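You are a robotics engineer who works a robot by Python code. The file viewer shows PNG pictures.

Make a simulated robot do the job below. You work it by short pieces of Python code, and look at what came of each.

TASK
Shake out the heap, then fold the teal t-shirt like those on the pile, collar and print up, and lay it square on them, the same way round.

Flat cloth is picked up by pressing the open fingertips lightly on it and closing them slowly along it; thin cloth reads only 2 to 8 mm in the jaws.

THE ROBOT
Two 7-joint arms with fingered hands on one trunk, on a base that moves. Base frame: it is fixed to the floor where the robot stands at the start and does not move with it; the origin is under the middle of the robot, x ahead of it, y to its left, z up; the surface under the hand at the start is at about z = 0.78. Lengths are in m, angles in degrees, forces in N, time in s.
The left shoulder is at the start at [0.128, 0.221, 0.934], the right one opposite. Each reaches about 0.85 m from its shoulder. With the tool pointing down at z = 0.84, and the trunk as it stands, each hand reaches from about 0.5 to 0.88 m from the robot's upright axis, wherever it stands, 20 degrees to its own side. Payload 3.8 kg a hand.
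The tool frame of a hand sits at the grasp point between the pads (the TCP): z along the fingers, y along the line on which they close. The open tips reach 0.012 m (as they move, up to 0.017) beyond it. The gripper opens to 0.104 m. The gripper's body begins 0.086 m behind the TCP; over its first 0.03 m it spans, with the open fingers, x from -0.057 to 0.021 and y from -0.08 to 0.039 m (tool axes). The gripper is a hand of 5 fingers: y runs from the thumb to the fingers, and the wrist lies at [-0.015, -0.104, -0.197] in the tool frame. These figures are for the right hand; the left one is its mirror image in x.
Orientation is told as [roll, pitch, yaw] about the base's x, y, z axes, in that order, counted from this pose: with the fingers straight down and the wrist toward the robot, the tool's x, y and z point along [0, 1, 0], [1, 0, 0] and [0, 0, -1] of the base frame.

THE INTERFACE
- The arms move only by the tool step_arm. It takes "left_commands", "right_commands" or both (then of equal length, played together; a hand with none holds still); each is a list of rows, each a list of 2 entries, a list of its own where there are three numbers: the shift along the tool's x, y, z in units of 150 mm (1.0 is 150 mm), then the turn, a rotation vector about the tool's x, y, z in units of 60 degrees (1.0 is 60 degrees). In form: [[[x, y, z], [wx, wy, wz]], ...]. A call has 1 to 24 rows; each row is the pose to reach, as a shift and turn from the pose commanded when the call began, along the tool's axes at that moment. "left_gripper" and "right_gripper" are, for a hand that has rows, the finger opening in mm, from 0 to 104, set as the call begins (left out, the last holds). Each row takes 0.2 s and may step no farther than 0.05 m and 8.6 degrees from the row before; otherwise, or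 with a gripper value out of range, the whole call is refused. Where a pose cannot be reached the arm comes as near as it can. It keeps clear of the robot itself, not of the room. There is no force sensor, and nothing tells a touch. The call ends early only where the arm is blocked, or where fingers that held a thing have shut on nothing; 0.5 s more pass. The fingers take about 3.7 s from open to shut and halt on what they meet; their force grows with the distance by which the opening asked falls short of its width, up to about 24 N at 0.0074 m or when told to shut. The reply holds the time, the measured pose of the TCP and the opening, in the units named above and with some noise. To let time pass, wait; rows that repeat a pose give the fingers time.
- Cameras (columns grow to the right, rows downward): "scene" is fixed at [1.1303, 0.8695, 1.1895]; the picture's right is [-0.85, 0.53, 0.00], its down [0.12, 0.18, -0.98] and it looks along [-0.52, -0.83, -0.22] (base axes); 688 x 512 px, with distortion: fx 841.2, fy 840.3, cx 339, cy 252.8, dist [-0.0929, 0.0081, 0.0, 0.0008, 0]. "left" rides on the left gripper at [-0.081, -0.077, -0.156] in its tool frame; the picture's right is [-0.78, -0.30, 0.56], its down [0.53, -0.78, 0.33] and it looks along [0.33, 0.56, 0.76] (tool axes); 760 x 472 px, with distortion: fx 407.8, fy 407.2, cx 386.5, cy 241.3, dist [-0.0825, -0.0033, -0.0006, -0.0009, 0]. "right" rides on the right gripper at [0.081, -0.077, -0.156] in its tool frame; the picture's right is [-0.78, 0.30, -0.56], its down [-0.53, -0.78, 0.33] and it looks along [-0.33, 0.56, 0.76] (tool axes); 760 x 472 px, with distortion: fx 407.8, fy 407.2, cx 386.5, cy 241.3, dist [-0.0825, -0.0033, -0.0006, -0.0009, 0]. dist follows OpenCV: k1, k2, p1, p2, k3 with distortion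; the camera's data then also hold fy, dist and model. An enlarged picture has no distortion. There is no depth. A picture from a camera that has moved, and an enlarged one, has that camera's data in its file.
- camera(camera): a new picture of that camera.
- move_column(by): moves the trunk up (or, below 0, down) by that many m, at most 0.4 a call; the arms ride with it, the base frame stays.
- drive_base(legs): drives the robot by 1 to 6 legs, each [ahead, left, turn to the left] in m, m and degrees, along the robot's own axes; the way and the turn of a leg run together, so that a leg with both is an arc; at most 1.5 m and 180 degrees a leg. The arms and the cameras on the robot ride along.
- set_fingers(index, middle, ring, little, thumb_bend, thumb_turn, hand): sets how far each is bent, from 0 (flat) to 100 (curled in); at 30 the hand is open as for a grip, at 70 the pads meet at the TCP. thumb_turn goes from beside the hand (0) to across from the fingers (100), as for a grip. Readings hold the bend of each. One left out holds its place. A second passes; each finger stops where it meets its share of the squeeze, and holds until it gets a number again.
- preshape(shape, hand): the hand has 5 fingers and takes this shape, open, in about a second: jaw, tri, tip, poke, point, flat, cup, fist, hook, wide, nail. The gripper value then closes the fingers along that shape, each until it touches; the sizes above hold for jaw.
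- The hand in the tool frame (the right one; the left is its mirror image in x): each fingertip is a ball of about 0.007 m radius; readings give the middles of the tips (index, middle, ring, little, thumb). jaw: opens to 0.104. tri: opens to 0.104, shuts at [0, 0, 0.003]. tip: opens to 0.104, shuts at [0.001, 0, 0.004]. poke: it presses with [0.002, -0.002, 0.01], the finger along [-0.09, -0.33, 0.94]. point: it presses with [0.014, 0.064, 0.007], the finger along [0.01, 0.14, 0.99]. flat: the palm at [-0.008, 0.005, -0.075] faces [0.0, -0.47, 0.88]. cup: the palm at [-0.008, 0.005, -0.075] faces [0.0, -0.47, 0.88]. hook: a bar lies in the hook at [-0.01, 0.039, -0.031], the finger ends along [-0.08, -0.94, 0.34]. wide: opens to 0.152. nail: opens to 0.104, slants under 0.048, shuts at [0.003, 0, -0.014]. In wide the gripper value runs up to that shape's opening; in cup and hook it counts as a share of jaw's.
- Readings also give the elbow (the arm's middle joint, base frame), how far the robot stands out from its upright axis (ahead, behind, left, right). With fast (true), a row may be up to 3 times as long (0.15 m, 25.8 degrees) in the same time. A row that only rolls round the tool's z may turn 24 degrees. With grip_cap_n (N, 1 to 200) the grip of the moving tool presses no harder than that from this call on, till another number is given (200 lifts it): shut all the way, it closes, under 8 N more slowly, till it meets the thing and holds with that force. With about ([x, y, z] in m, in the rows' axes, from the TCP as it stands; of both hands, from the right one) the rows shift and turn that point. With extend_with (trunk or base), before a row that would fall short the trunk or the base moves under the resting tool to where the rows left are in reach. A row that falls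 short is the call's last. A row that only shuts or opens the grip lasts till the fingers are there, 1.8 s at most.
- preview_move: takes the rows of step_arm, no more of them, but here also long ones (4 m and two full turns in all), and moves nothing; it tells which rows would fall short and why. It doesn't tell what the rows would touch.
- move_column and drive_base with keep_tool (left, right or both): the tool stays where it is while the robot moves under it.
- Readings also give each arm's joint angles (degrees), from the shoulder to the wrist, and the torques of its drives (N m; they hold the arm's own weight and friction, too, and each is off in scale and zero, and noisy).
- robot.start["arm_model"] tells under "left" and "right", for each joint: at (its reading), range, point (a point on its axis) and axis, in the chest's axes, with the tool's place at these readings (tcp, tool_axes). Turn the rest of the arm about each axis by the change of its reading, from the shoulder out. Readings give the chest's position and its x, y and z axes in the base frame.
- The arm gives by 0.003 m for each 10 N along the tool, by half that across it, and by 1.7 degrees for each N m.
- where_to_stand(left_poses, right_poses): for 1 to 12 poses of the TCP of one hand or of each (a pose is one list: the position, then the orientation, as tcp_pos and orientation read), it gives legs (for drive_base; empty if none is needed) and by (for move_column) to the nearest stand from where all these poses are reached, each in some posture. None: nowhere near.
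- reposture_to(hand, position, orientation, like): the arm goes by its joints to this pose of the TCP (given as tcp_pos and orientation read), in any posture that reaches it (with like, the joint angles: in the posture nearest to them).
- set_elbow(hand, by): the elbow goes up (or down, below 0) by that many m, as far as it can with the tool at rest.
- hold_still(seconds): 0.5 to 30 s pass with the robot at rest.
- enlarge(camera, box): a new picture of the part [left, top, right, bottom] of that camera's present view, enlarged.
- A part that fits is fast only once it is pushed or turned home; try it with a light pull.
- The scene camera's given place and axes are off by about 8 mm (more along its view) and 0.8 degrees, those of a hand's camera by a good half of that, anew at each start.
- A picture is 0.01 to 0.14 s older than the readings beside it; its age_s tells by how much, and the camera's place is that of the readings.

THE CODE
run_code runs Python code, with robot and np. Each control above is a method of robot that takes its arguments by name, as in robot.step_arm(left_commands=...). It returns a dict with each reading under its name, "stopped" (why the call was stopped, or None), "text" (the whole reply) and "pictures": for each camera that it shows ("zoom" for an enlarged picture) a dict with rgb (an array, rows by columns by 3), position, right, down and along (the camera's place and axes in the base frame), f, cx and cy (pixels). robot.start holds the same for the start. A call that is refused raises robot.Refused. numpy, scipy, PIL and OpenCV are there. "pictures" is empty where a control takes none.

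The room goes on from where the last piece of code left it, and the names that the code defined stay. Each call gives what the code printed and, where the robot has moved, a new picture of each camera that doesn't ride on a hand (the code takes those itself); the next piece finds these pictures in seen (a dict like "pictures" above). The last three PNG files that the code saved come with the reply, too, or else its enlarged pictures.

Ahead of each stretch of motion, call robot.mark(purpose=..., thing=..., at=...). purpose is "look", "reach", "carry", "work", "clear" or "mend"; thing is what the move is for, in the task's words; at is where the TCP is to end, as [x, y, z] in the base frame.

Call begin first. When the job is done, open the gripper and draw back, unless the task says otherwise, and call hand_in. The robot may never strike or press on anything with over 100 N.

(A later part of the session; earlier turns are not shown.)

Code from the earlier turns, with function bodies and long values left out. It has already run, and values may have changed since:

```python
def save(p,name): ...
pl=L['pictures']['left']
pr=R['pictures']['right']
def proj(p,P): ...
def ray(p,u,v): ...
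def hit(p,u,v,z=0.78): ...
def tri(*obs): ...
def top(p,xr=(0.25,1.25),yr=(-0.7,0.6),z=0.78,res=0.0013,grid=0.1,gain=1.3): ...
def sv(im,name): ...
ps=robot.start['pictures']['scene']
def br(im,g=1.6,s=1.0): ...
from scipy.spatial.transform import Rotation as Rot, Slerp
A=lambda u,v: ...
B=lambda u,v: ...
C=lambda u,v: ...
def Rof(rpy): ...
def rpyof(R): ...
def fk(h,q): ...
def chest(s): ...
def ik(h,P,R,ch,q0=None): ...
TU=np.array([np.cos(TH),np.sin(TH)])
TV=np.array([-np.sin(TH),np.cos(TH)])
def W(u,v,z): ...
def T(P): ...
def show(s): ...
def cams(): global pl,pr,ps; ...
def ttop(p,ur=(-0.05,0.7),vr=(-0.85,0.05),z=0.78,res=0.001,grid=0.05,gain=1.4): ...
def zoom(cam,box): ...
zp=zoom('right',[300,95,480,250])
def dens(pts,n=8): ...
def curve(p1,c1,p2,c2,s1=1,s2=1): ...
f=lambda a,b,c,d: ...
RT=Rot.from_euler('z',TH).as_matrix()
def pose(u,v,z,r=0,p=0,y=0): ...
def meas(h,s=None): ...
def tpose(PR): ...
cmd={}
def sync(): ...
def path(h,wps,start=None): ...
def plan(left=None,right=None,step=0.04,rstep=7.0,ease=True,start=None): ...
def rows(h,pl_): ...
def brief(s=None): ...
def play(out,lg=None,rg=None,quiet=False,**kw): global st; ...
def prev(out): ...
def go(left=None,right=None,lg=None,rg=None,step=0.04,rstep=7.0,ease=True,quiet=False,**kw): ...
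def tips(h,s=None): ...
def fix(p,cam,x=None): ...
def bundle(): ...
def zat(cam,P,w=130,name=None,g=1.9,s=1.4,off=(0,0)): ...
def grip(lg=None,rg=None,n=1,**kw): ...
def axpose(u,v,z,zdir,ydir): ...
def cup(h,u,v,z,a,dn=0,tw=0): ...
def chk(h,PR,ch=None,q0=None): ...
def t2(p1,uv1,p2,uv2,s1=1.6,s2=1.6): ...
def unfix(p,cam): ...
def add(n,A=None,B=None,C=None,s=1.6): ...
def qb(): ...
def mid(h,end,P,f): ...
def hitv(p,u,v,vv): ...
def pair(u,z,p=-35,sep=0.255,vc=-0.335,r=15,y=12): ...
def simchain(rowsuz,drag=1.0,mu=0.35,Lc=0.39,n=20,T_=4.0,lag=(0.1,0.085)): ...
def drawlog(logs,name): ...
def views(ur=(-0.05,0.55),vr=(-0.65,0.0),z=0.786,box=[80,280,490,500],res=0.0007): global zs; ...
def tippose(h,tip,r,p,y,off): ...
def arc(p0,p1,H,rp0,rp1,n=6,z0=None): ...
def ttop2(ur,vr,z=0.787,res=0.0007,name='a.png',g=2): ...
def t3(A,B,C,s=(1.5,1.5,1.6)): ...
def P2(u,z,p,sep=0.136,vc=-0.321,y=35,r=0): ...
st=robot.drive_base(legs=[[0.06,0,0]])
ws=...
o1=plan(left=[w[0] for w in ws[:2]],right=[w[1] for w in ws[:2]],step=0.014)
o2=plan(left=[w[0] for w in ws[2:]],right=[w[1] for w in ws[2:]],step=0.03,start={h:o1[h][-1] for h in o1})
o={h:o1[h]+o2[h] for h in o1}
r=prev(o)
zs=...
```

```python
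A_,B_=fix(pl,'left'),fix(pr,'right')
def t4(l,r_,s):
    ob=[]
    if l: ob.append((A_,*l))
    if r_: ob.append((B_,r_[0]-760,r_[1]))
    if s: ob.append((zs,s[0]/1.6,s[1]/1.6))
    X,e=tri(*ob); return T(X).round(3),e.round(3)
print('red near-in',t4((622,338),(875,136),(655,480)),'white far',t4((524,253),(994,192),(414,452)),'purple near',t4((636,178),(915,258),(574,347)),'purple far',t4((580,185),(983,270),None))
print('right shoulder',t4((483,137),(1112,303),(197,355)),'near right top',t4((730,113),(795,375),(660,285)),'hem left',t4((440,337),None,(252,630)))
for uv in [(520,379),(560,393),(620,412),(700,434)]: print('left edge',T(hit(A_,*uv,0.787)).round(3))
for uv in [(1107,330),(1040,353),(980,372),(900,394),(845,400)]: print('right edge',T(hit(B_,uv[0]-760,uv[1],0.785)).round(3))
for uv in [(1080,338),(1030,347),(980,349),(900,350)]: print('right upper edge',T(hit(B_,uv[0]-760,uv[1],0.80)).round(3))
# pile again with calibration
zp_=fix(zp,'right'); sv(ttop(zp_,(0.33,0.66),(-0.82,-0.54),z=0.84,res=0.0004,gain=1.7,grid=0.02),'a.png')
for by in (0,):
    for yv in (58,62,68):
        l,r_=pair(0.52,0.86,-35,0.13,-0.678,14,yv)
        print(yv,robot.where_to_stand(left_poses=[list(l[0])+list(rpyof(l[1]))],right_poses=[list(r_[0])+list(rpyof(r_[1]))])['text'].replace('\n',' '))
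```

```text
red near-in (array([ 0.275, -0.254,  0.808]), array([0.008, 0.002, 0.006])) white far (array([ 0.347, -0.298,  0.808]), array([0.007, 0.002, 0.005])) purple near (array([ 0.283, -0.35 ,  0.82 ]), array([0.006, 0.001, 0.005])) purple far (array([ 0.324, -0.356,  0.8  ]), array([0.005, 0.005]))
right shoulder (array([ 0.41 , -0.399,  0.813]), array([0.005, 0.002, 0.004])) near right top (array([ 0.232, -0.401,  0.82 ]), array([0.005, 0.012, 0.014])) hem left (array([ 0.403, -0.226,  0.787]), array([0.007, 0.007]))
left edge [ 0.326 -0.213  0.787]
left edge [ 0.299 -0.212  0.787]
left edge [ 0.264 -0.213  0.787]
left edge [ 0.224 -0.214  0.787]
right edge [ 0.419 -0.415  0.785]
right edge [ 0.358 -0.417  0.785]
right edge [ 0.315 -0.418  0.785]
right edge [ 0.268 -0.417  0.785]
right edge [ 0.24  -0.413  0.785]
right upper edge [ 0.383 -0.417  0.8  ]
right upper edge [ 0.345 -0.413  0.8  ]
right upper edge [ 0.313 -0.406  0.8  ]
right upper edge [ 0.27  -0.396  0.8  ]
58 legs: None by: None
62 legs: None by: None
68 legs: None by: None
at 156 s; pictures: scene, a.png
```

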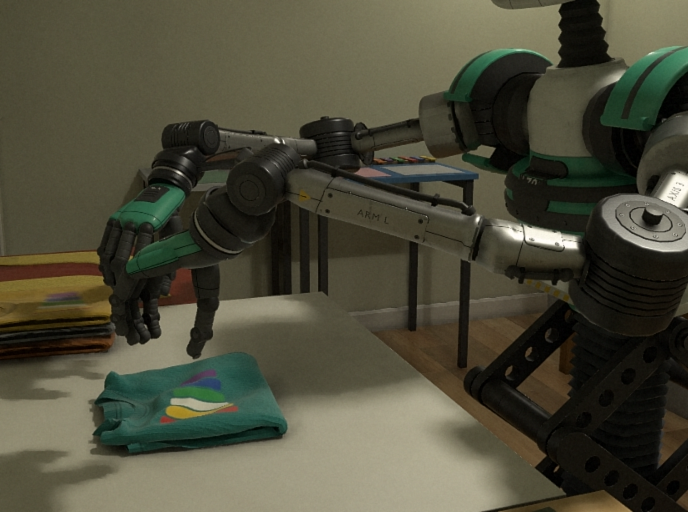

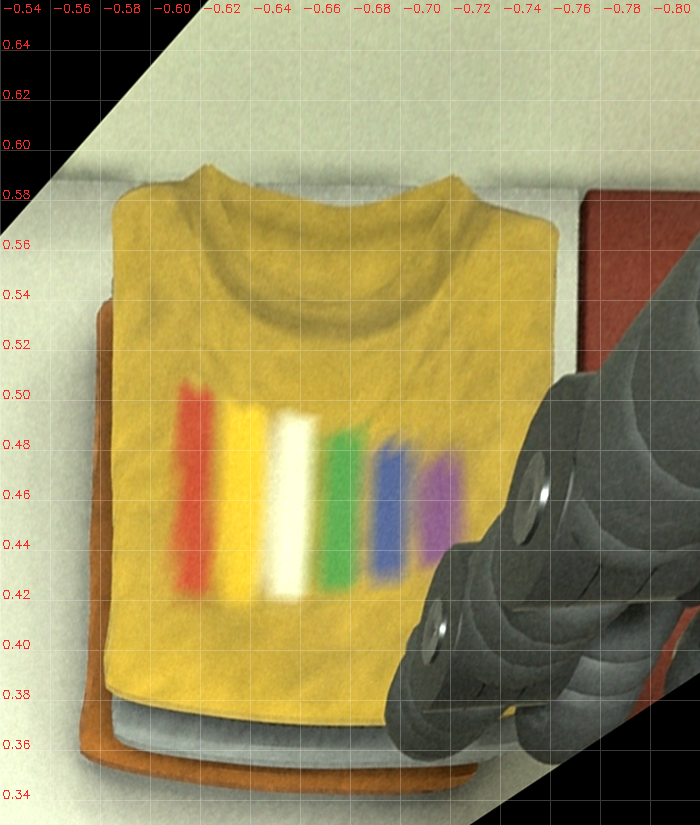

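```python
def chest_at(u,v,lift):
    bow=np.radians(np.interp(lift,[0,0.15],[24.8,10.07]))
    c=W(u-0.037+0.307*np.sin(bow),v,0.672+lift+0.307*np.cos(bow))
    return c,RT@Rot.from_euler('y',bow).as_matrix()
print(T(chest(st)[0]),T(chest_at(-0.28,-0.332,0.15)[0]))
for lift in (0.15,0.09,0.04):
    for yv,pp,rr in ((58,-35,14),(65,-35,14),(58,-20,14)):
        l,r_=pair(0.52,0.86,pp,0.137,-0.675,rr,yv); print(lift,end=' '); chk('left',l,chest_at(-0.28,-0.675,lift))
l,r_=pair(0.52,0.86,-35,0.137,-0.675,14,58)
print(robot.where_to_stand(left_poses=[list(l[0])+list(rpyof(l[1]))])['text'],robot.where_to_stand(right_poses=[list(r_[0])+list(rpyof(r_[1]))])['text'])
l,r_=pair(0.52,0.86,-35,0.137,-0.332,14,58)
print(robot.where_to_stand(left_poses=[list(l[0])+list(rpyof(l[1]))],right_poses=[list(r_[0])+list(rpyof(r_[1]))])['text'])
l,r_=pair(0.36,0.80,-35,0.137,-0.32,14,58)
print(robot.where_to_stand(left_poses=[list(l[0])+list(rpyof(l[1]))],right_poses=[list(r_[0])+list(rpyof(r_[1]))])['text'])
```

```text
[-0.2601 -0.3342  1.1247] [-0.2633 -0.332   1.1243]
0.15 left [  0.52  -0.61   0.86 -14.   -35.   -58.  ] q [ 82   6 -47  11 122 -53 -84] err 0.046 12.8 elb [ 0.06 -0.44  1.05] wr [ 0.38 -0.43  0.97]
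0.15 left [  0.52  -0.61   0.86 -14.   -35.   -65.  ] q [ 83   7 -50  11 125 -57 -86] err 0.056 16.2 elb [ 0.06 -0.44  1.05] wr [ 0.38 -0.43  0.97]
0.15 left [  0.52  -0.61   0.86 -14.   -20.   -58.  ] q [ 87   5 -56  11 114 -53 -70] err 0.048 13.6 elb [ 0.06 -0.45  1.07] wr [ 0.39 -0.45  1.01]
0.09 left [  0.52  -0.61   0.86 -14.   -35.   -58.  ] q [ 94   7 -46  11 120 -62 -77] err 0.024 7.1 elb [ 0.1  -0.44  1.  ] wr [ 0.42 -0.42  0.96]
0.09 left [  0.52  -0.61   0.86 -14.   -35.   -65.  ] q [ 94   8 -50  11 124 -65 -80] err 0.034 10.5 elb [ 0.1  -0.44  1.01] wr [ 0.42 -0.42  0.96]
0.09 left [  0.52  -0.61   0.86 -14.   -20.   -58.  ] q [ 99   6 -62  11 118 -62 -65] err 0.028 8.5 elb [ 0.1  -0.45  1.02] wr [ 0.43 -0.44  1.  ]
0.04 left [  0.52  -0.61   0.86 -14.   -35.   -58.  ] q [104   8 -51  11 123 -68 -72] err 0.009 2.9 elb [ 0.12 -0.43  0.97] wr [ 0.45 -0.41  0.95]
0.04 left [  0.52  -0.61   0.86 -14.   -35.   -65.  ] q [104   8 -44  11 117 -71 -74] err 0.020 6.4 elb [ 0.12 -0.43  0.97] wr [ 0.45 -0.41  0.95]
0.04 left [  0.52  -0.61   0.86 -14.   -20.   -58.  ] q [108   6 -52  11 107 -69 -59] err 0.016 5.0 elb [ 0.12 -0.45  0.99] wr [ 0.45 -0.44  1.  ]
legs: [[0.15, -0.075, 0.0], [0.0, 0.0, -15.0]]
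by: -0.1 legs: [[0.15, -0.15, 0.0], [0.0, 0.0, 15.0]]
by: -0.1
legs: [[0.15, 0.0, 0.0]]
by: -0.1
legs: []
by: -0.1
at 156 s; pictures: scene
```

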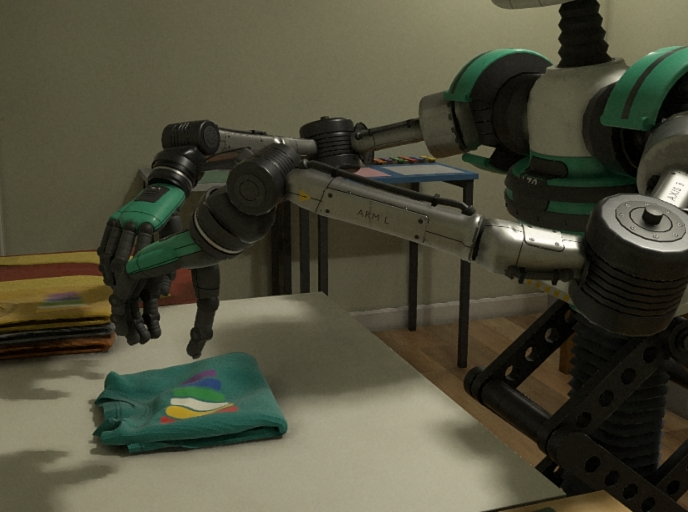

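```python
S=fix(ps,'scene')
def shifted(p,du,dv):
    q=dict(p); q['position']=p['position']-np.r_[du*TU+dv*TV,0]; return q
bp=[(-0.4031,-0.3612),(-0.3407,-0.3337),(-0.2803,-0.3323)]
for n,uvs in (('knee',[(528,367),(499,377),(465,383)]),):
    X,e=tri(*[(shifted(S,*b_),*uv) for b_,uv in zip(bp,uvs)]); print(n,T(X),e)
zz=fix(zoom('scene',[450,240,688,512]),'scene'); sv(br(zz['rgb'],2.5,1.3),'c.png')
def maxreach(lift,yv,pp,rr,z=0.86):
    ch=chest_at(0,0,lift); q=np.array([95,20,-55,50,100,-60,-50.])
    lo,hi=0.6,1.0
    for _ in range(7):
        m=(lo+hi)/2; P,R=pose(m,0.068,z,-rr,pp,-yv); q2,e,er=ik('left',P,R,ch,q)
        if e<0.0008 and er<0.3 and q2[3]>22: lo=m
        else: hi=m
    return round(lo,3)
for lift in (0.05,0.0):
    for yv in (45,55,65):
        print(lift,yv,[((pp,rr),maxreach(lift,yv,pp,rr)) for pp,rr in ((-35,14),(-35,28),(-50,14),(-50,28))])
```

```text
knee [ 0.1973 -0.0547  0.7472] [0.0012 0.0022 0.001 ]
0.05 45 [((-35, 14), 0.812), ((-35, 28), 0.772), ((-50, 14), 0.819), ((-50, 28), 0.775)]
0.05 55 [((-35, 14), 0.781), ((-35, 28), 0.734), ((-50, 14), 0.784), ((-50, 28), 0.734)]
0.05 65 [((-35, 14), 0.744), ((-35, 28), 0.697), ((-50, 14), 0.744), ((-50, 28), 0.697)]
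0.0 45 [((-35, 14), 0.838), ((-35, 28), 0.797), ((-50, 14), 0.85), ((-50, 28), 0.803)]
0.0 55 [((-35, 14), 0.803), ((-35, 28), 0.759), ((-50, 14), 0.812), ((-50, 28), 0.766)]
0.0 65 [((-35, 14), 0.769), ((-35, 28), 0.725), ((-50, 14), 0.775), ((-50, 28), 0.728)]
at 156 s; pictures: c.png
```

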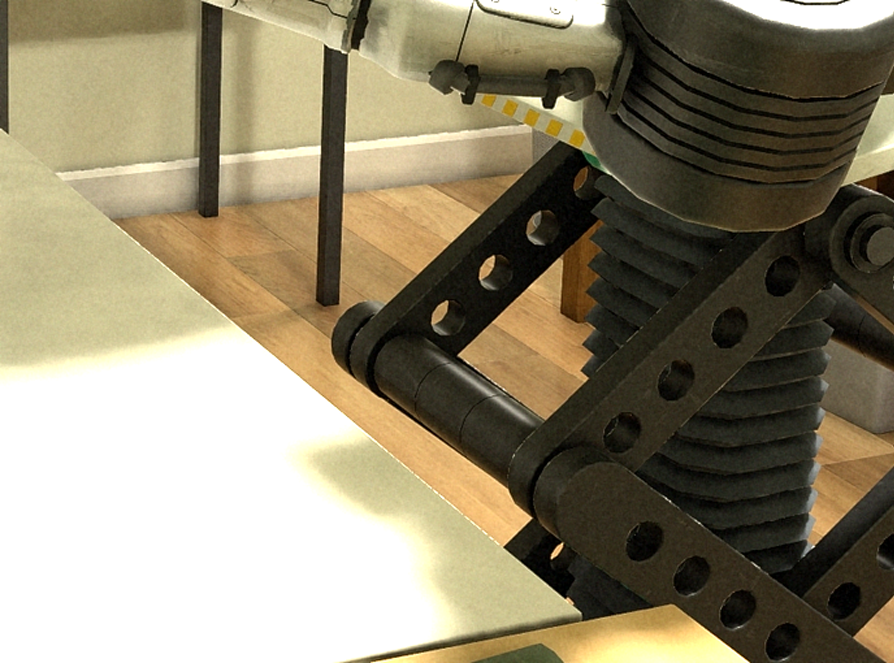

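```python
for lift in (0.15,0.09,0.04):
    for yv in (55,65,75):
        print(lift,yv,[((pp,rr),maxreach(lift,yv,pp,rr)) for pp,rr in ((-35,-12),(-35,-22),(-15,-12))])
```

```text
0.15 55 [((-35, -12), 0.788), ((-35, -22), 0.812), ((-15, -12), 0.775)]
0.15 65 [((-35, -12), 0.762), ((-35, -22), 0.788), ((-15, -12), 0.753)]
0.15 75 [((-35, -12), 0.731), ((-35, -22), 0.759), ((-15, -12), 0.731)]
0.09 55 [((-35, -12), 0.834), ((-35, -22), 0.856), ((-15, -12), 0.809)]
0.09 65 [((-35, -12), 0.806), ((-35, -22), 0.834), ((-15, -12), 0.791)]
0.09 75 [((-35, -12), 0.775), ((-35, -22), 0.806), ((-15, -12), 0.769)]
0.04 55 [((-35, -12), 0.863), ((-35, -22), 0.887), ((-15, -12), 0.834)]
0.04 65 [((-35, -12), 0.834), ((-35, -22), 0.863), ((-15, -12), 0.812)]
0.04 75 [((-35, -12), 0.803), ((-35, -22), 0.834), ((-15, -12), 0.791)]
at 156 s; pictures: none, as the robot has not moved
```

```python
robot.mark(purpose='reach',thing='sides of the folded teal t-shirt',at=W(0.355,-0.40,0.795).tolist())
st=robot.move_column(by=-0.10,keep_tool='both'); sync(); brief(); print(st['stands out'],T(chest(st)[0]))
def side(h,Fu,Fv,Fz,hh,p,yv=66,rr=8):
    s=1 if h=='left' else -1
    return tippose(h,(Fu,Fv,Fz),s*rr,p,-s*yv,[s*0.002,hh,0.004])
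FL,FR=-0.259,-0.378
Lw=[side('left',0.368,FL+0.003,0.85,0.0305,-11,62),side('left',0.368,FL,0.82,0.0305,-11)]
Rw=[side('right',0.368,FR-0.003,0.85,0.0305,-11,62),side('right',0.368,FR,0.82,0.0305,-11)]
o=plan(left=Lw,right=Rw,step=0.028); r=prev(o)
if 'every row' in r['text']:
    play(o,lg=47,rg=47); print(st['left_joint torques'],st['right_joint torques'])
    cams(); zs=fix(zoom('scene',[60,290,360,480]),'scene'); sv(br(zs['rgb'],2.0,1.5),'c.png')
    sv(np.hstack([br(pl['rgb'],2.0),br(pr['rgb'],2.0)]),'b.png'); ttop2((0.25,0.47),(-0.46,-0.18),z=0.792,res=0.0005)
```

```text
t 158.5 stopped None trunk [-0.099, 0.358] base [0.1848, 0.1118, -13.3]
  left [  0.351  -0.211   0.911  -0.     -8.1   -48.2  ] w 0.0426 q [90, 44, -50, 95, 82, -72, -5] elb [0.04 0.08 0.95]
  right [ 0.351 -0.431  0.911 -0.1   -7.9   47.8  ] w 0.0428 q [97, 44, -59, 95, 83, -68, 0] elb [ 0.05 -0.74  0.97]
[0.7, 0.34, 0.49, 0.48] [-0.2165 -0.3339  1.013 ]
every row is in reach
left fingertips at the last pose, as now bent (base frame): [[0.824, 0.032, 0.817], [0.841, 0.034, 0.819], [0.856, 0.039, 0.825], [0.869, 0.041, 0.839], [0.819, 0.088, 0.808]]
right fingertips at the last pose, as now bent (base frame): [[0.796, -0.082, 0.816], [0.809, -0.093, 0.819], [0.821, -0.103, 0.825], [0.831, -0.111, 0.84], [0.766, -0.13, 0.807]]
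t 160.0 stopped None trunk [-0.099, 0.358] base [0.1849, 0.1118, -13.3]
  left [  0.354  -0.232   0.816   8.2   -10.9   -65.8  ] w 0.046 q [78, 44, -51, 95, 83, -61, -29] elb [0.02 0.07 0.9 ]
  right [  0.353  -0.405   0.816  -7.9   -11.     66.2  ] w 0.0465 q [85, 43, -60, 95, 85, -56, -25] elb [ 0.04 -0.74  0.92]
[14.49, 2.19, 7.84, 1.72, 0.18, 0.9, 0.04] [15.55, 1.11, 7.98, 1.55, 0.29, 0.83, -0.07]
at 160 s; pictures: scene, c.png, b.png, a.png
```

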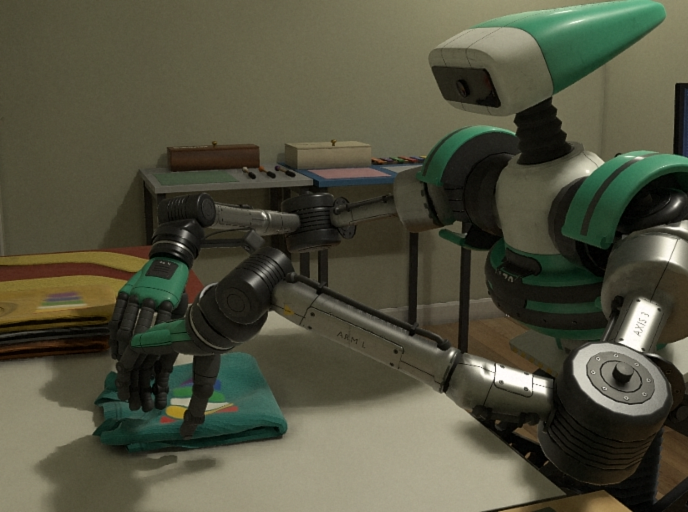

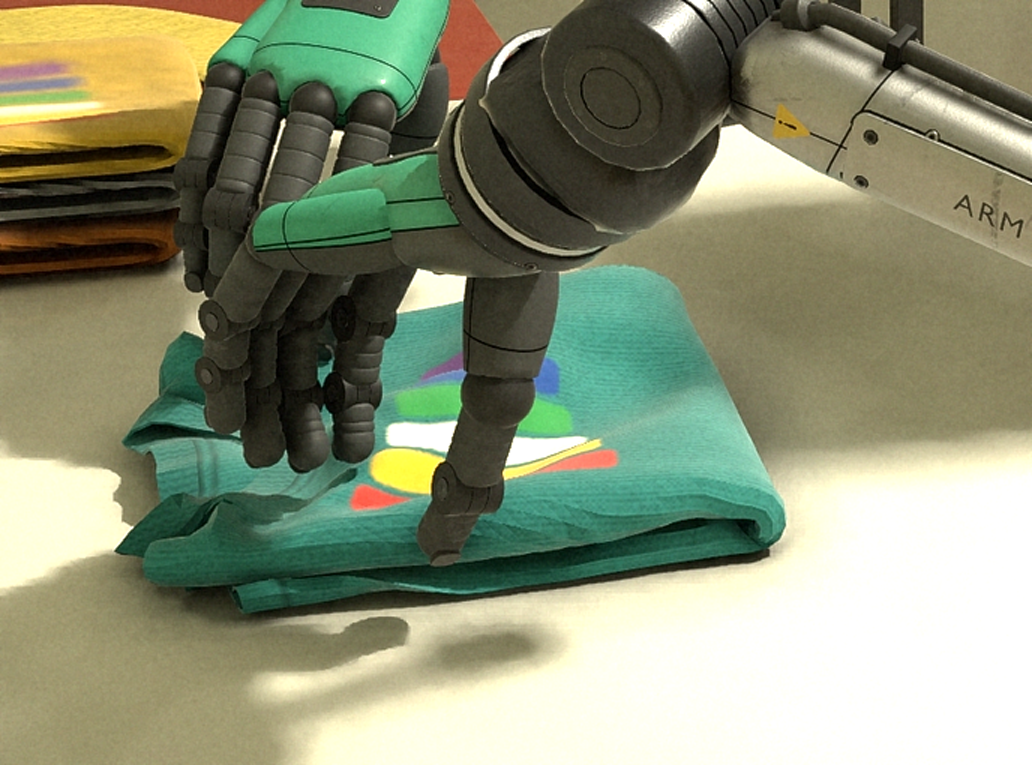

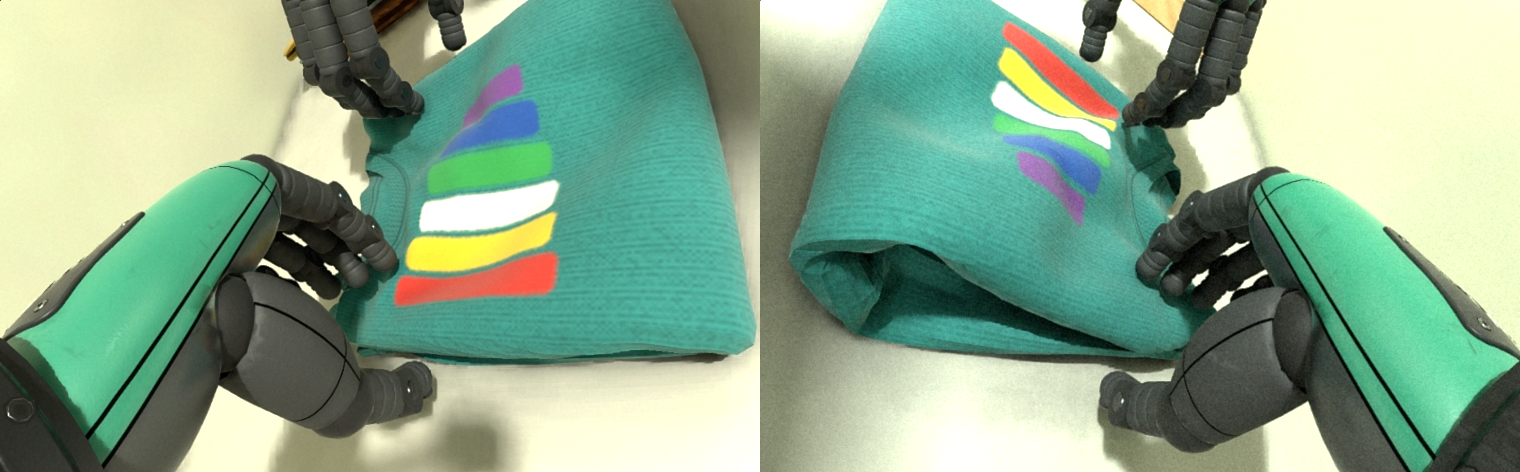

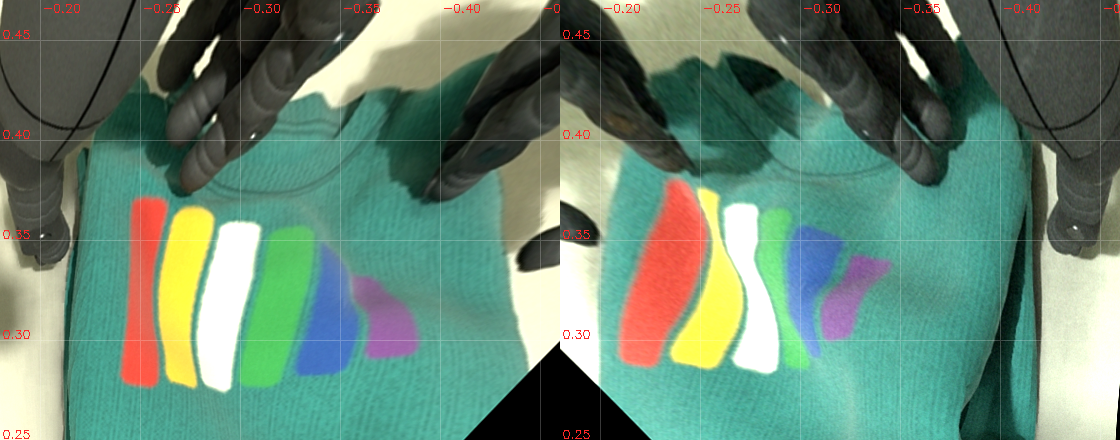

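```python
keep=dict(cmd)
st=robot.set_elbow(hand='left',by=0.07); st=robot.set_elbow(hand='right',by=0.05); brief()
FL,FR=-0.255,-0.379
tq=(st['left_joint torques'][0],st['right_joint torques'][0])
o=plan(left=[side('left',0.367,FL,0.7945,0.0305,-11)],right=[side('right',0.367,FR,0.7945,0.0305,-11)],step=0.01)
play(o); print(tq,st['left_joint torques'][0],st['right_joint torques'][0]); print([T(t).round(4) for t in tips('left')[[0,1,4]]],[T(t).round(4) for t in tips('right')[[0,1,4]]])
cams(); zs=fix(zoom('scene',[80,370,260,480]),'scene'); sv(br(zs['rgb'],2.0,1.4),'c.png')
sv(np.hstack([br(pl['rgb'],2.0),br(pr['rgb'],2.0)]),'b.png')
```

```text
t 162.3 stopped None trunk [-0.099, 0.358] base [0.1849, 0.1118, -13.3]
  left [  0.354  -0.232   0.816   8.2   -10.9   -65.8  ] w 0.046 q [100, 51, -80, 95, 99, -47, -29] elb [0.03 0.09 0.97]
  right [  0.353  -0.406   0.816  -8.    -11.1    66.2  ] w 0.0465 q [103, 48, -83, 95, 97, -45, -25] elb [ 0.04 -0.75  0.98]
t 163.5 stopped None trunk [-0.099, 0.358] base [0.1848, 0.1118, -13.4]
  left [  0.351  -0.228   0.796   8.2   -10.7   -65.8  ] w 0.0462 q [98, 51, -80, 95, 98, -45, -31] elb [0.02 0.1  0.96]
  right [  0.351  -0.406   0.798  -8.2   -11.     66.2  ] w 0.0469 q [101, 47, -84, 95, 96, -43, -26] elb [ 0.04 -0.75  0.97]
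(14.61, 15.28) 11.17 8.9
[array([ 0.3593, -0.2583,  0.7968]), array([ 0.3745, -0.2517,  0.7994]), array([ 0.3405, -0.2011,  0.7873])] [array([ 0.3582, -0.3767,  0.7995]), array([ 0.3737, -0.3833,  0.8017]), array([ 0.3398, -0.4334,  0.7899])]
at 163 s; pictures: scene, c.png, b.png
```

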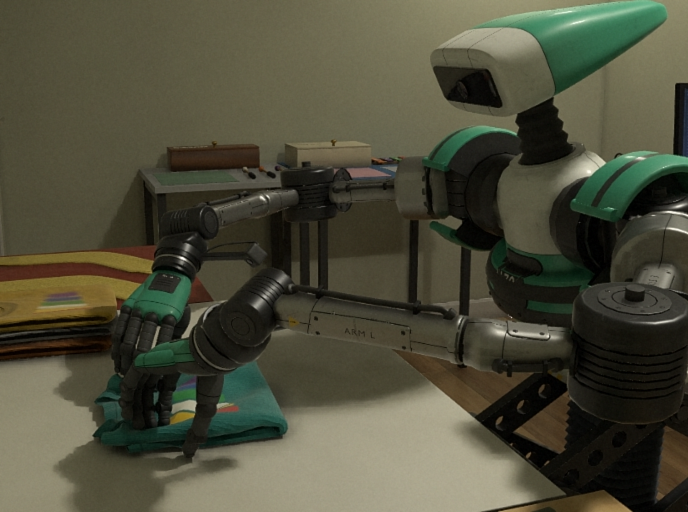

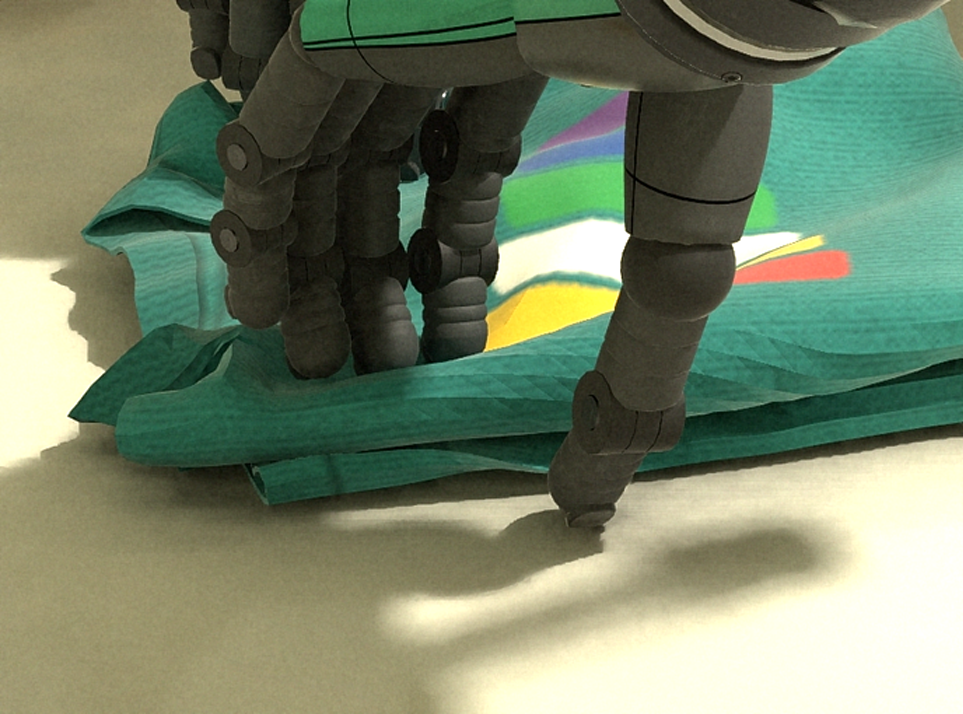

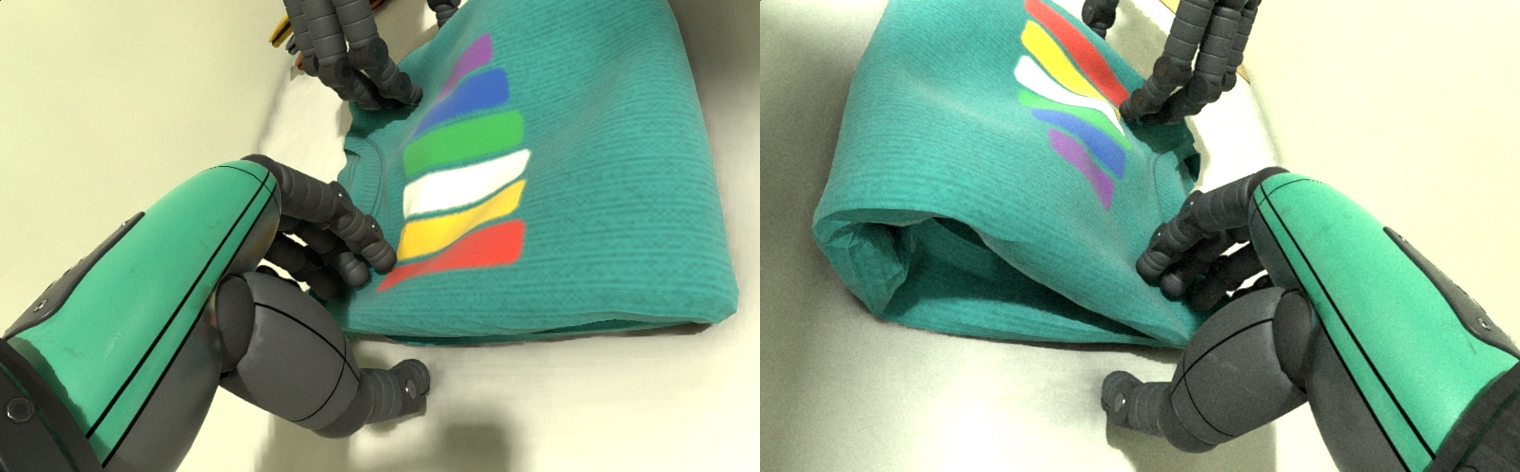

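```python
hs=[0.028,0.025,0.0225,0.0195,0.017,0.0145,0.013,0.0125,0.0125]
def scoop(h,Fv,Fz,cap=37):
    out=[]; pl_=11
    for hh in hs:
        p=min(np.degrees(np.arcsin(min(0.9,(Fz+0.002-0.7825)/(2*hh)))),cap,pl_+7); pl_=p
        out.append(side(h,0.367,Fv,Fz,hh,-p))
    return out
o={'left':scoop('left',FL,0.7955),'right':scoop('right',FR,0.798)}
print([tpose(w).round(3) for w in o['left'][::2]]); r=prev(o)
if 'every row' in r['text']:
    play(o,lg=0,rg=0); print(st['left_joint torques'][0],st['right_joint torques'][0]); print([T(t).round(4) for t in tips('left')[[0,1,4]]],[T(t).round(4) for t in tips('right')[[0,1,4]]])
    cams(); zs=fix(zoom('scene',[80,350,300,480]),'scene'); sv(br(zs['rgb'],2.0,1.4),'c.png')
    sv(np.hstack([br(pl['rgb'],2.0),br(pr['rgb'],2.0)]),'b.png')
```

```text
[array([  0.353,  -0.23 ,   0.792,   8.   , -15.537, -66.   ]), array([  0.356,  -0.236,   0.791,   8.   , -19.471, -66.   ]), array([  0.358,  -0.241,   0.791,   8.   , -26.179, -66.   ]), array([  0.359,  -0.244,   0.791,   8.   , -35.234, -66.   ]), array([  0.36 ,  -0.245,   0.791,   8.   , -36.87 , -66.   ])]
every row is in reach
left fingertips at the last pose, as now bent (base frame): [[0.827, 0.019, 0.803], [0.843, 0.023, 0.806], [0.859, 0.03, 0.811], [0.871, 0.039, 0.823], [0.825, 0.069, 0.769]]
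right fingertips at the last pose, as now bent (base frame): [[0.805, -0.069, 0.806], [0.817, -0.081, 0.807], [0.828, -0.093, 0.813], [0.834, -0.107, 0.826], [0.78, -0.113, 0.77]]
t 165.8 stopped None trunk [-0.099, 0.358] base [0.1849, 0.1118, -13.3]
  left [  0.359  -0.243   0.796   8.5   -37.    -65.8  ] w 0.0 q [74, 54, -63, 96, 124, -26, -64] elb [-0.01  0.11  0.9 ]
  right [  0.358  -0.39    0.797  -8.2   -37.3    66.3  ] w 0.0 q [76, 51, -66, 96, 119, -24, -58] elb [ 0.   -0.77  0.9 ]
8.87 9.99
[array([ 0.3577, -0.2525,  0.7949]), array([ 0.3722, -0.2442,  0.7959]), array([ 0.3572, -0.2364,  0.7866])] [array([ 0.3562, -0.3803,  0.7963]), array([ 0.3734, -0.3883,  0.7984]), array([ 0.3562, -0.3968,  0.7881])]
at 166 s; pictures: scene, c.png, b.png
```

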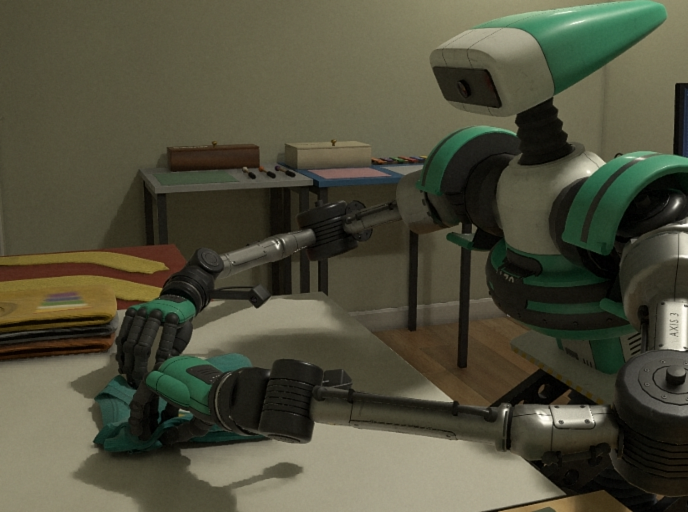

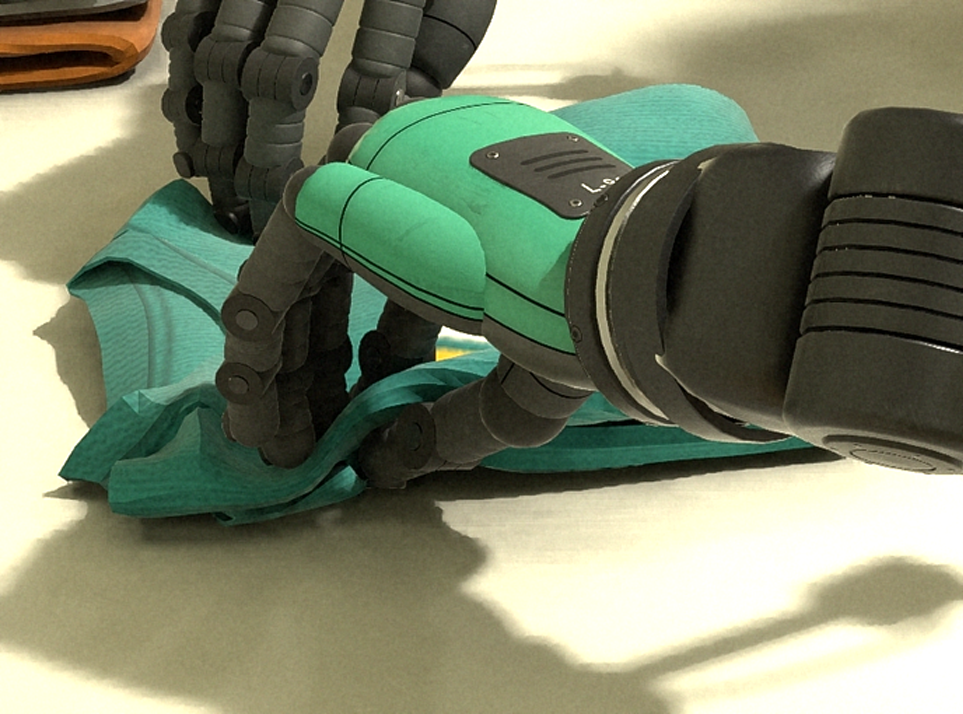

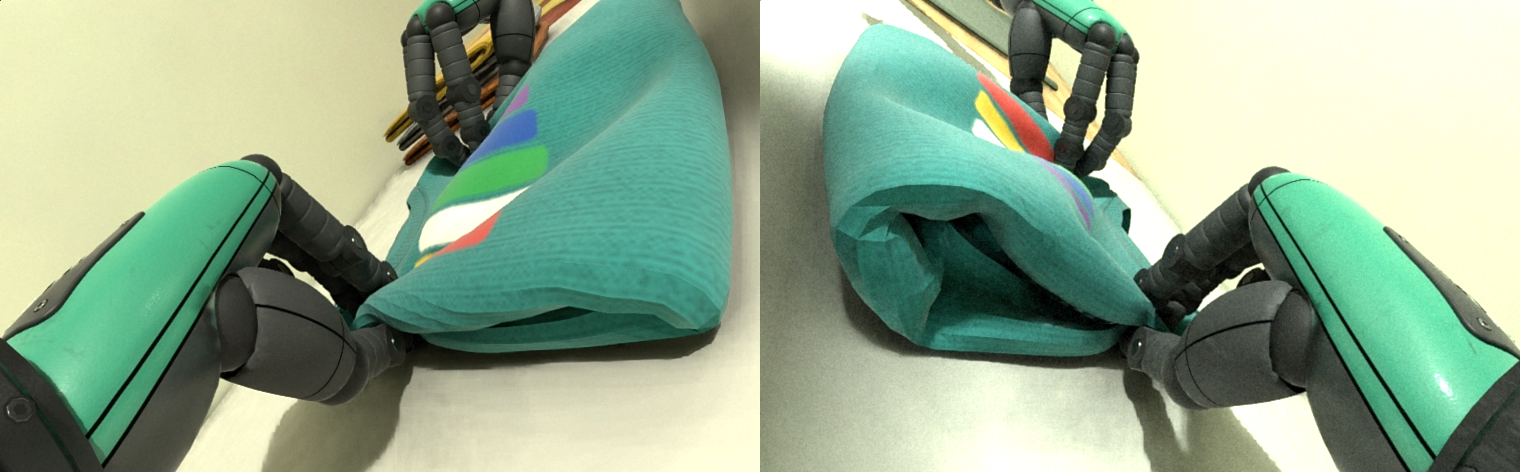

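```python
def rel(h,du=0,dv=0,dz=0,dr=0,dp=0,dy=0):
    return tuple(tpose(cmd[h])+[du,dv,dz,dr,dp,dy])
robot.mark(purpose='carry',thing='folded teal t-shirt',at=W(0.52,-0.75,0.86).tolist())
go(left=[rel('left',dz=0.04,dv=0.002)],right=[rel('right',dz=0.038,dv=-0.002)],step=0.012)
cams(); zs=fix(zoom('scene',[80,330,300,480]),'scene'); sv(br(zs['rgb'],2.0,1.4),'c.png')
sv(np.hstack([br(pl['rgb'],2.2),br(pr['rgb'],2.2)]),'b.png')
```

```text
t 167.5 stopped None trunk [-0.099, 0.358] base [0.1849, 0.1118, -13.3]
  left [  0.36   -0.243   0.83    8.1   -36.8   -65.7  ] w 0.0 q [79, 56, -64, 98, 122, -28, -57] elb [-0.01  0.11  0.92]
  right [  0.36   -0.391   0.83   -7.9   -37.     66.1  ] w 0.0 q [82, 53, -68, 98, 118, -25, -52] elb [ 0.   -0.77  0.92]
at 168 s; pictures: scene, c.png, b.png
```

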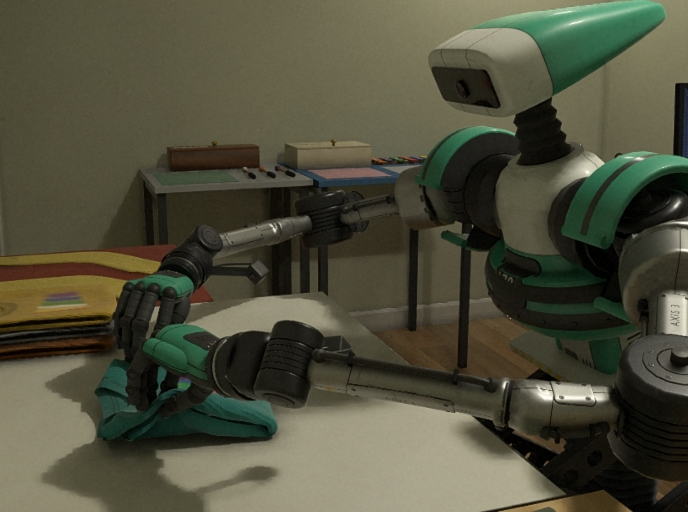

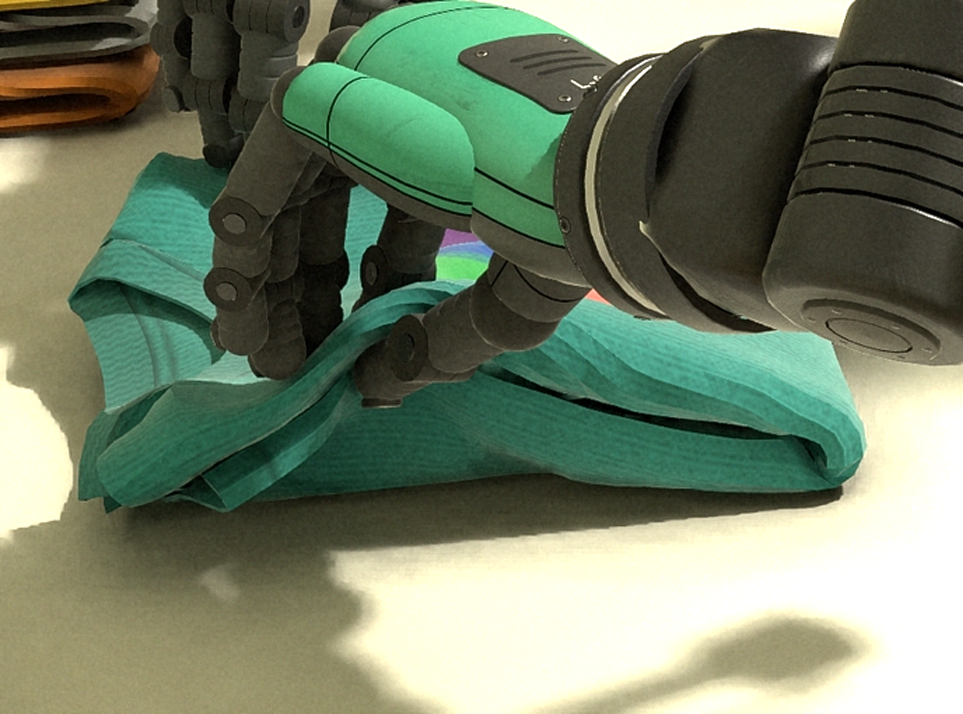

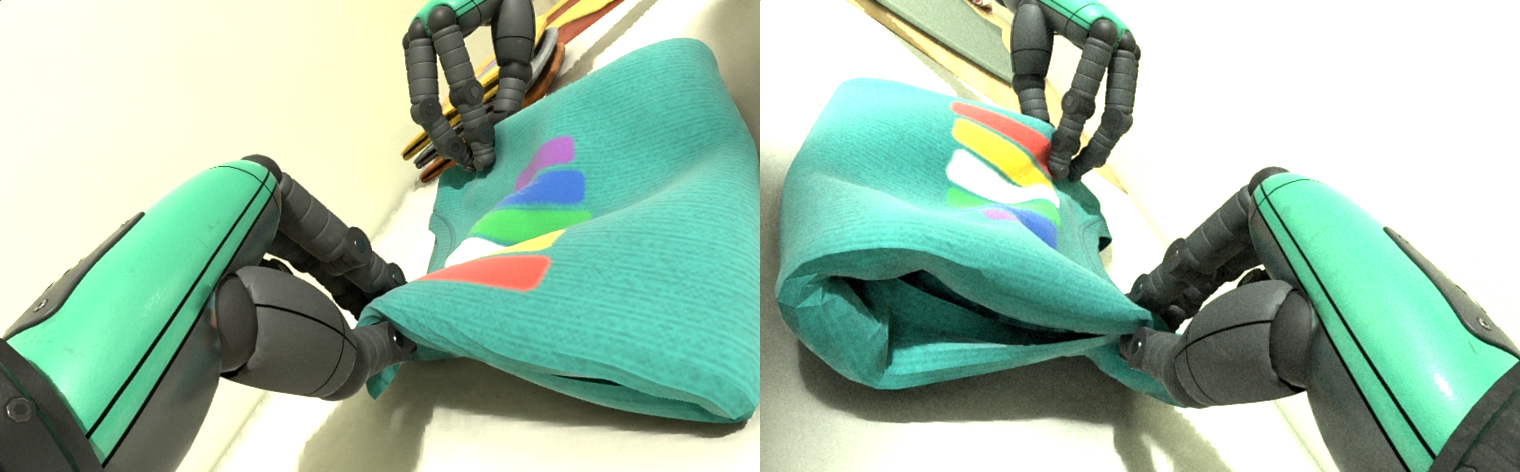

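```python
def P3(u,z,vc,sep=0.156,p=-37,rr=8,yv=66,turn=0):
    t=np.radians(turn); d=np.array([-np.sin(t),np.cos(t)])*sep/2
    return pose(u+d[0],vc+d[1],z,rr,p,-yv+turn),pose(u-d[0],vc-d[1],z,-rr,p,yv+turn)
ws=[P3(0.36,0.88,-0.317,0.155,-40),P3(0.36,1.01,-0.317,0.157,-42,10)]
o=plan(left=[w[0] for w in ws],right=[w[1] for w in ws],step=0.028); r=prev(o)
if 'every row' in r['text']:
    play(o)
    cams(); zs=fix(zoom('scene',[20,130,340,400]),'scene'); sv(br(zs['rgb'],2.0,1.4),'c.png')
    sv(np.hstack([br(pl['rgb'],2.0),br(pr['rgb'],2.0)]),'b.png')
```

```text
every row is in reach
left fingertips at the last pose, as now bent (base frame): [[0.825, 0.044, 1.007], [0.842, 0.05, 1.009], [0.856, 0.061, 1.012], [0.867, 0.072, 1.023], [0.829, 0.059, 0.999]]
right fingertips at the last pose, as now bent (base frame): [[0.792, -0.092, 1.007], [0.805, -0.105, 1.01], [0.812, -0.12, 1.011], [0.817, -0.134, 1.023], [0.79, -0.106, 1.0]]
t 170.0 stopped None trunk [-0.099, 0.358] base [0.1849, 0.1118, -13.3]
  left [  0.361  -0.238   1.009   9.9   -41.9   -65.6  ] w 0.0 q [98, 57, -62, 99, 118, -35, -38] elb [-0.    0.12  0.98]
  right [  0.36   -0.396   1.008  -9.5   -42.2    65.9  ] w 0.0 q [100, 54, -65, 100, 115, -32, -33] elb [ 0.01 -0.78  0.98]
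at 171 s; pictures: scene, c.png, b.png
```

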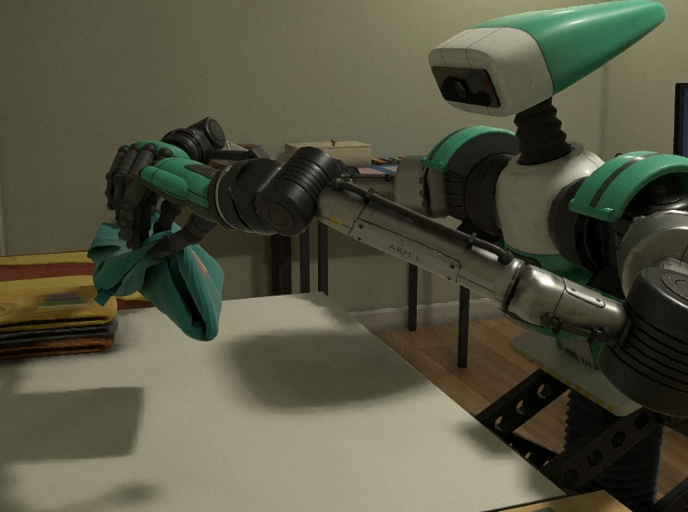

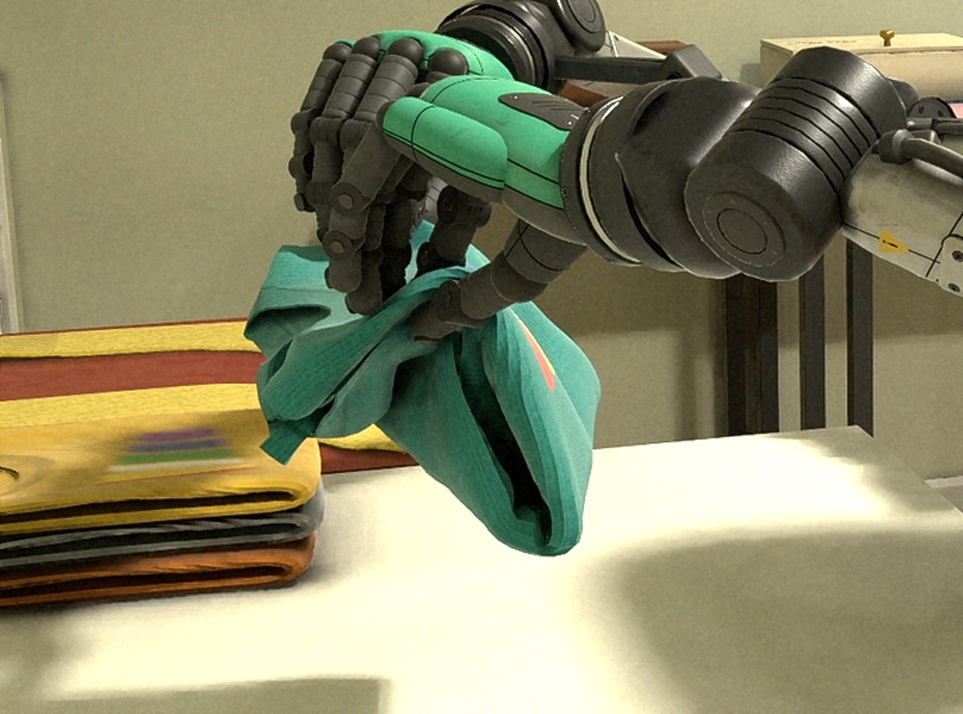

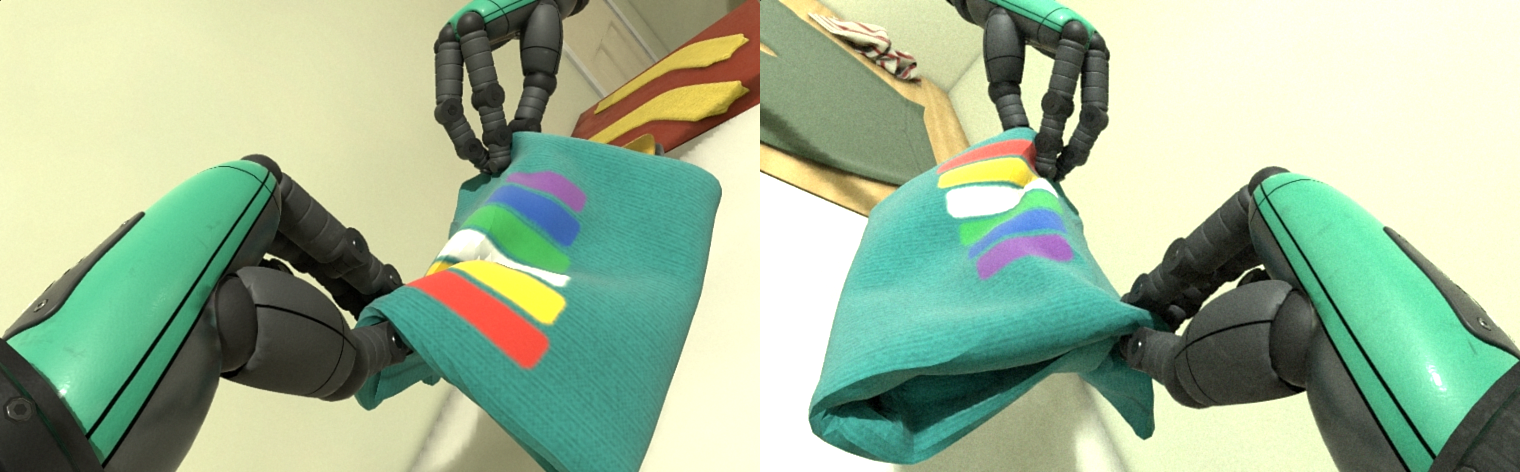

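```python
st=robot.drive_base(legs=[[0.0,-0.357,0]]); sync(); brief(); print(T(np.r_[st['robot x, y, heading'][:2],0]))
cams(); zs=fix(zoom('scene',[0,120,300,380]),'scene'); sv(br(zs['rgb'],2.0,1.4),'c.png')
sv(np.hstack([br(pl['rgb'],2.0),br(pr['rgb'],2.0)]),'b.png'); ttop2((0.30,0.68),(-0.86,-0.5),z=0.84,res=0.0006)
```

```text
t 174.4 stopped None trunk [-0.099, 0.357] base [0.1009, -0.2349, -13.6]
  left [  0.362  -0.598   1.008   9.9   -41.9   -65.9  ] w 0.0 q [98, 57, -62, 99, 119, -35, -38] elb [ 0.   -0.24  0.98]
  right [  0.36   -0.755   1.008  -9.5   -42.2    65.6  ] w 0.0 q [100, 54, -65, 100, 115, -32, -33] elb [ 0.01 -1.13  0.98]
[-0.2799 -0.689   0.    ]
at 174 s; pictures: scene, c.png, b.png, a.png
```

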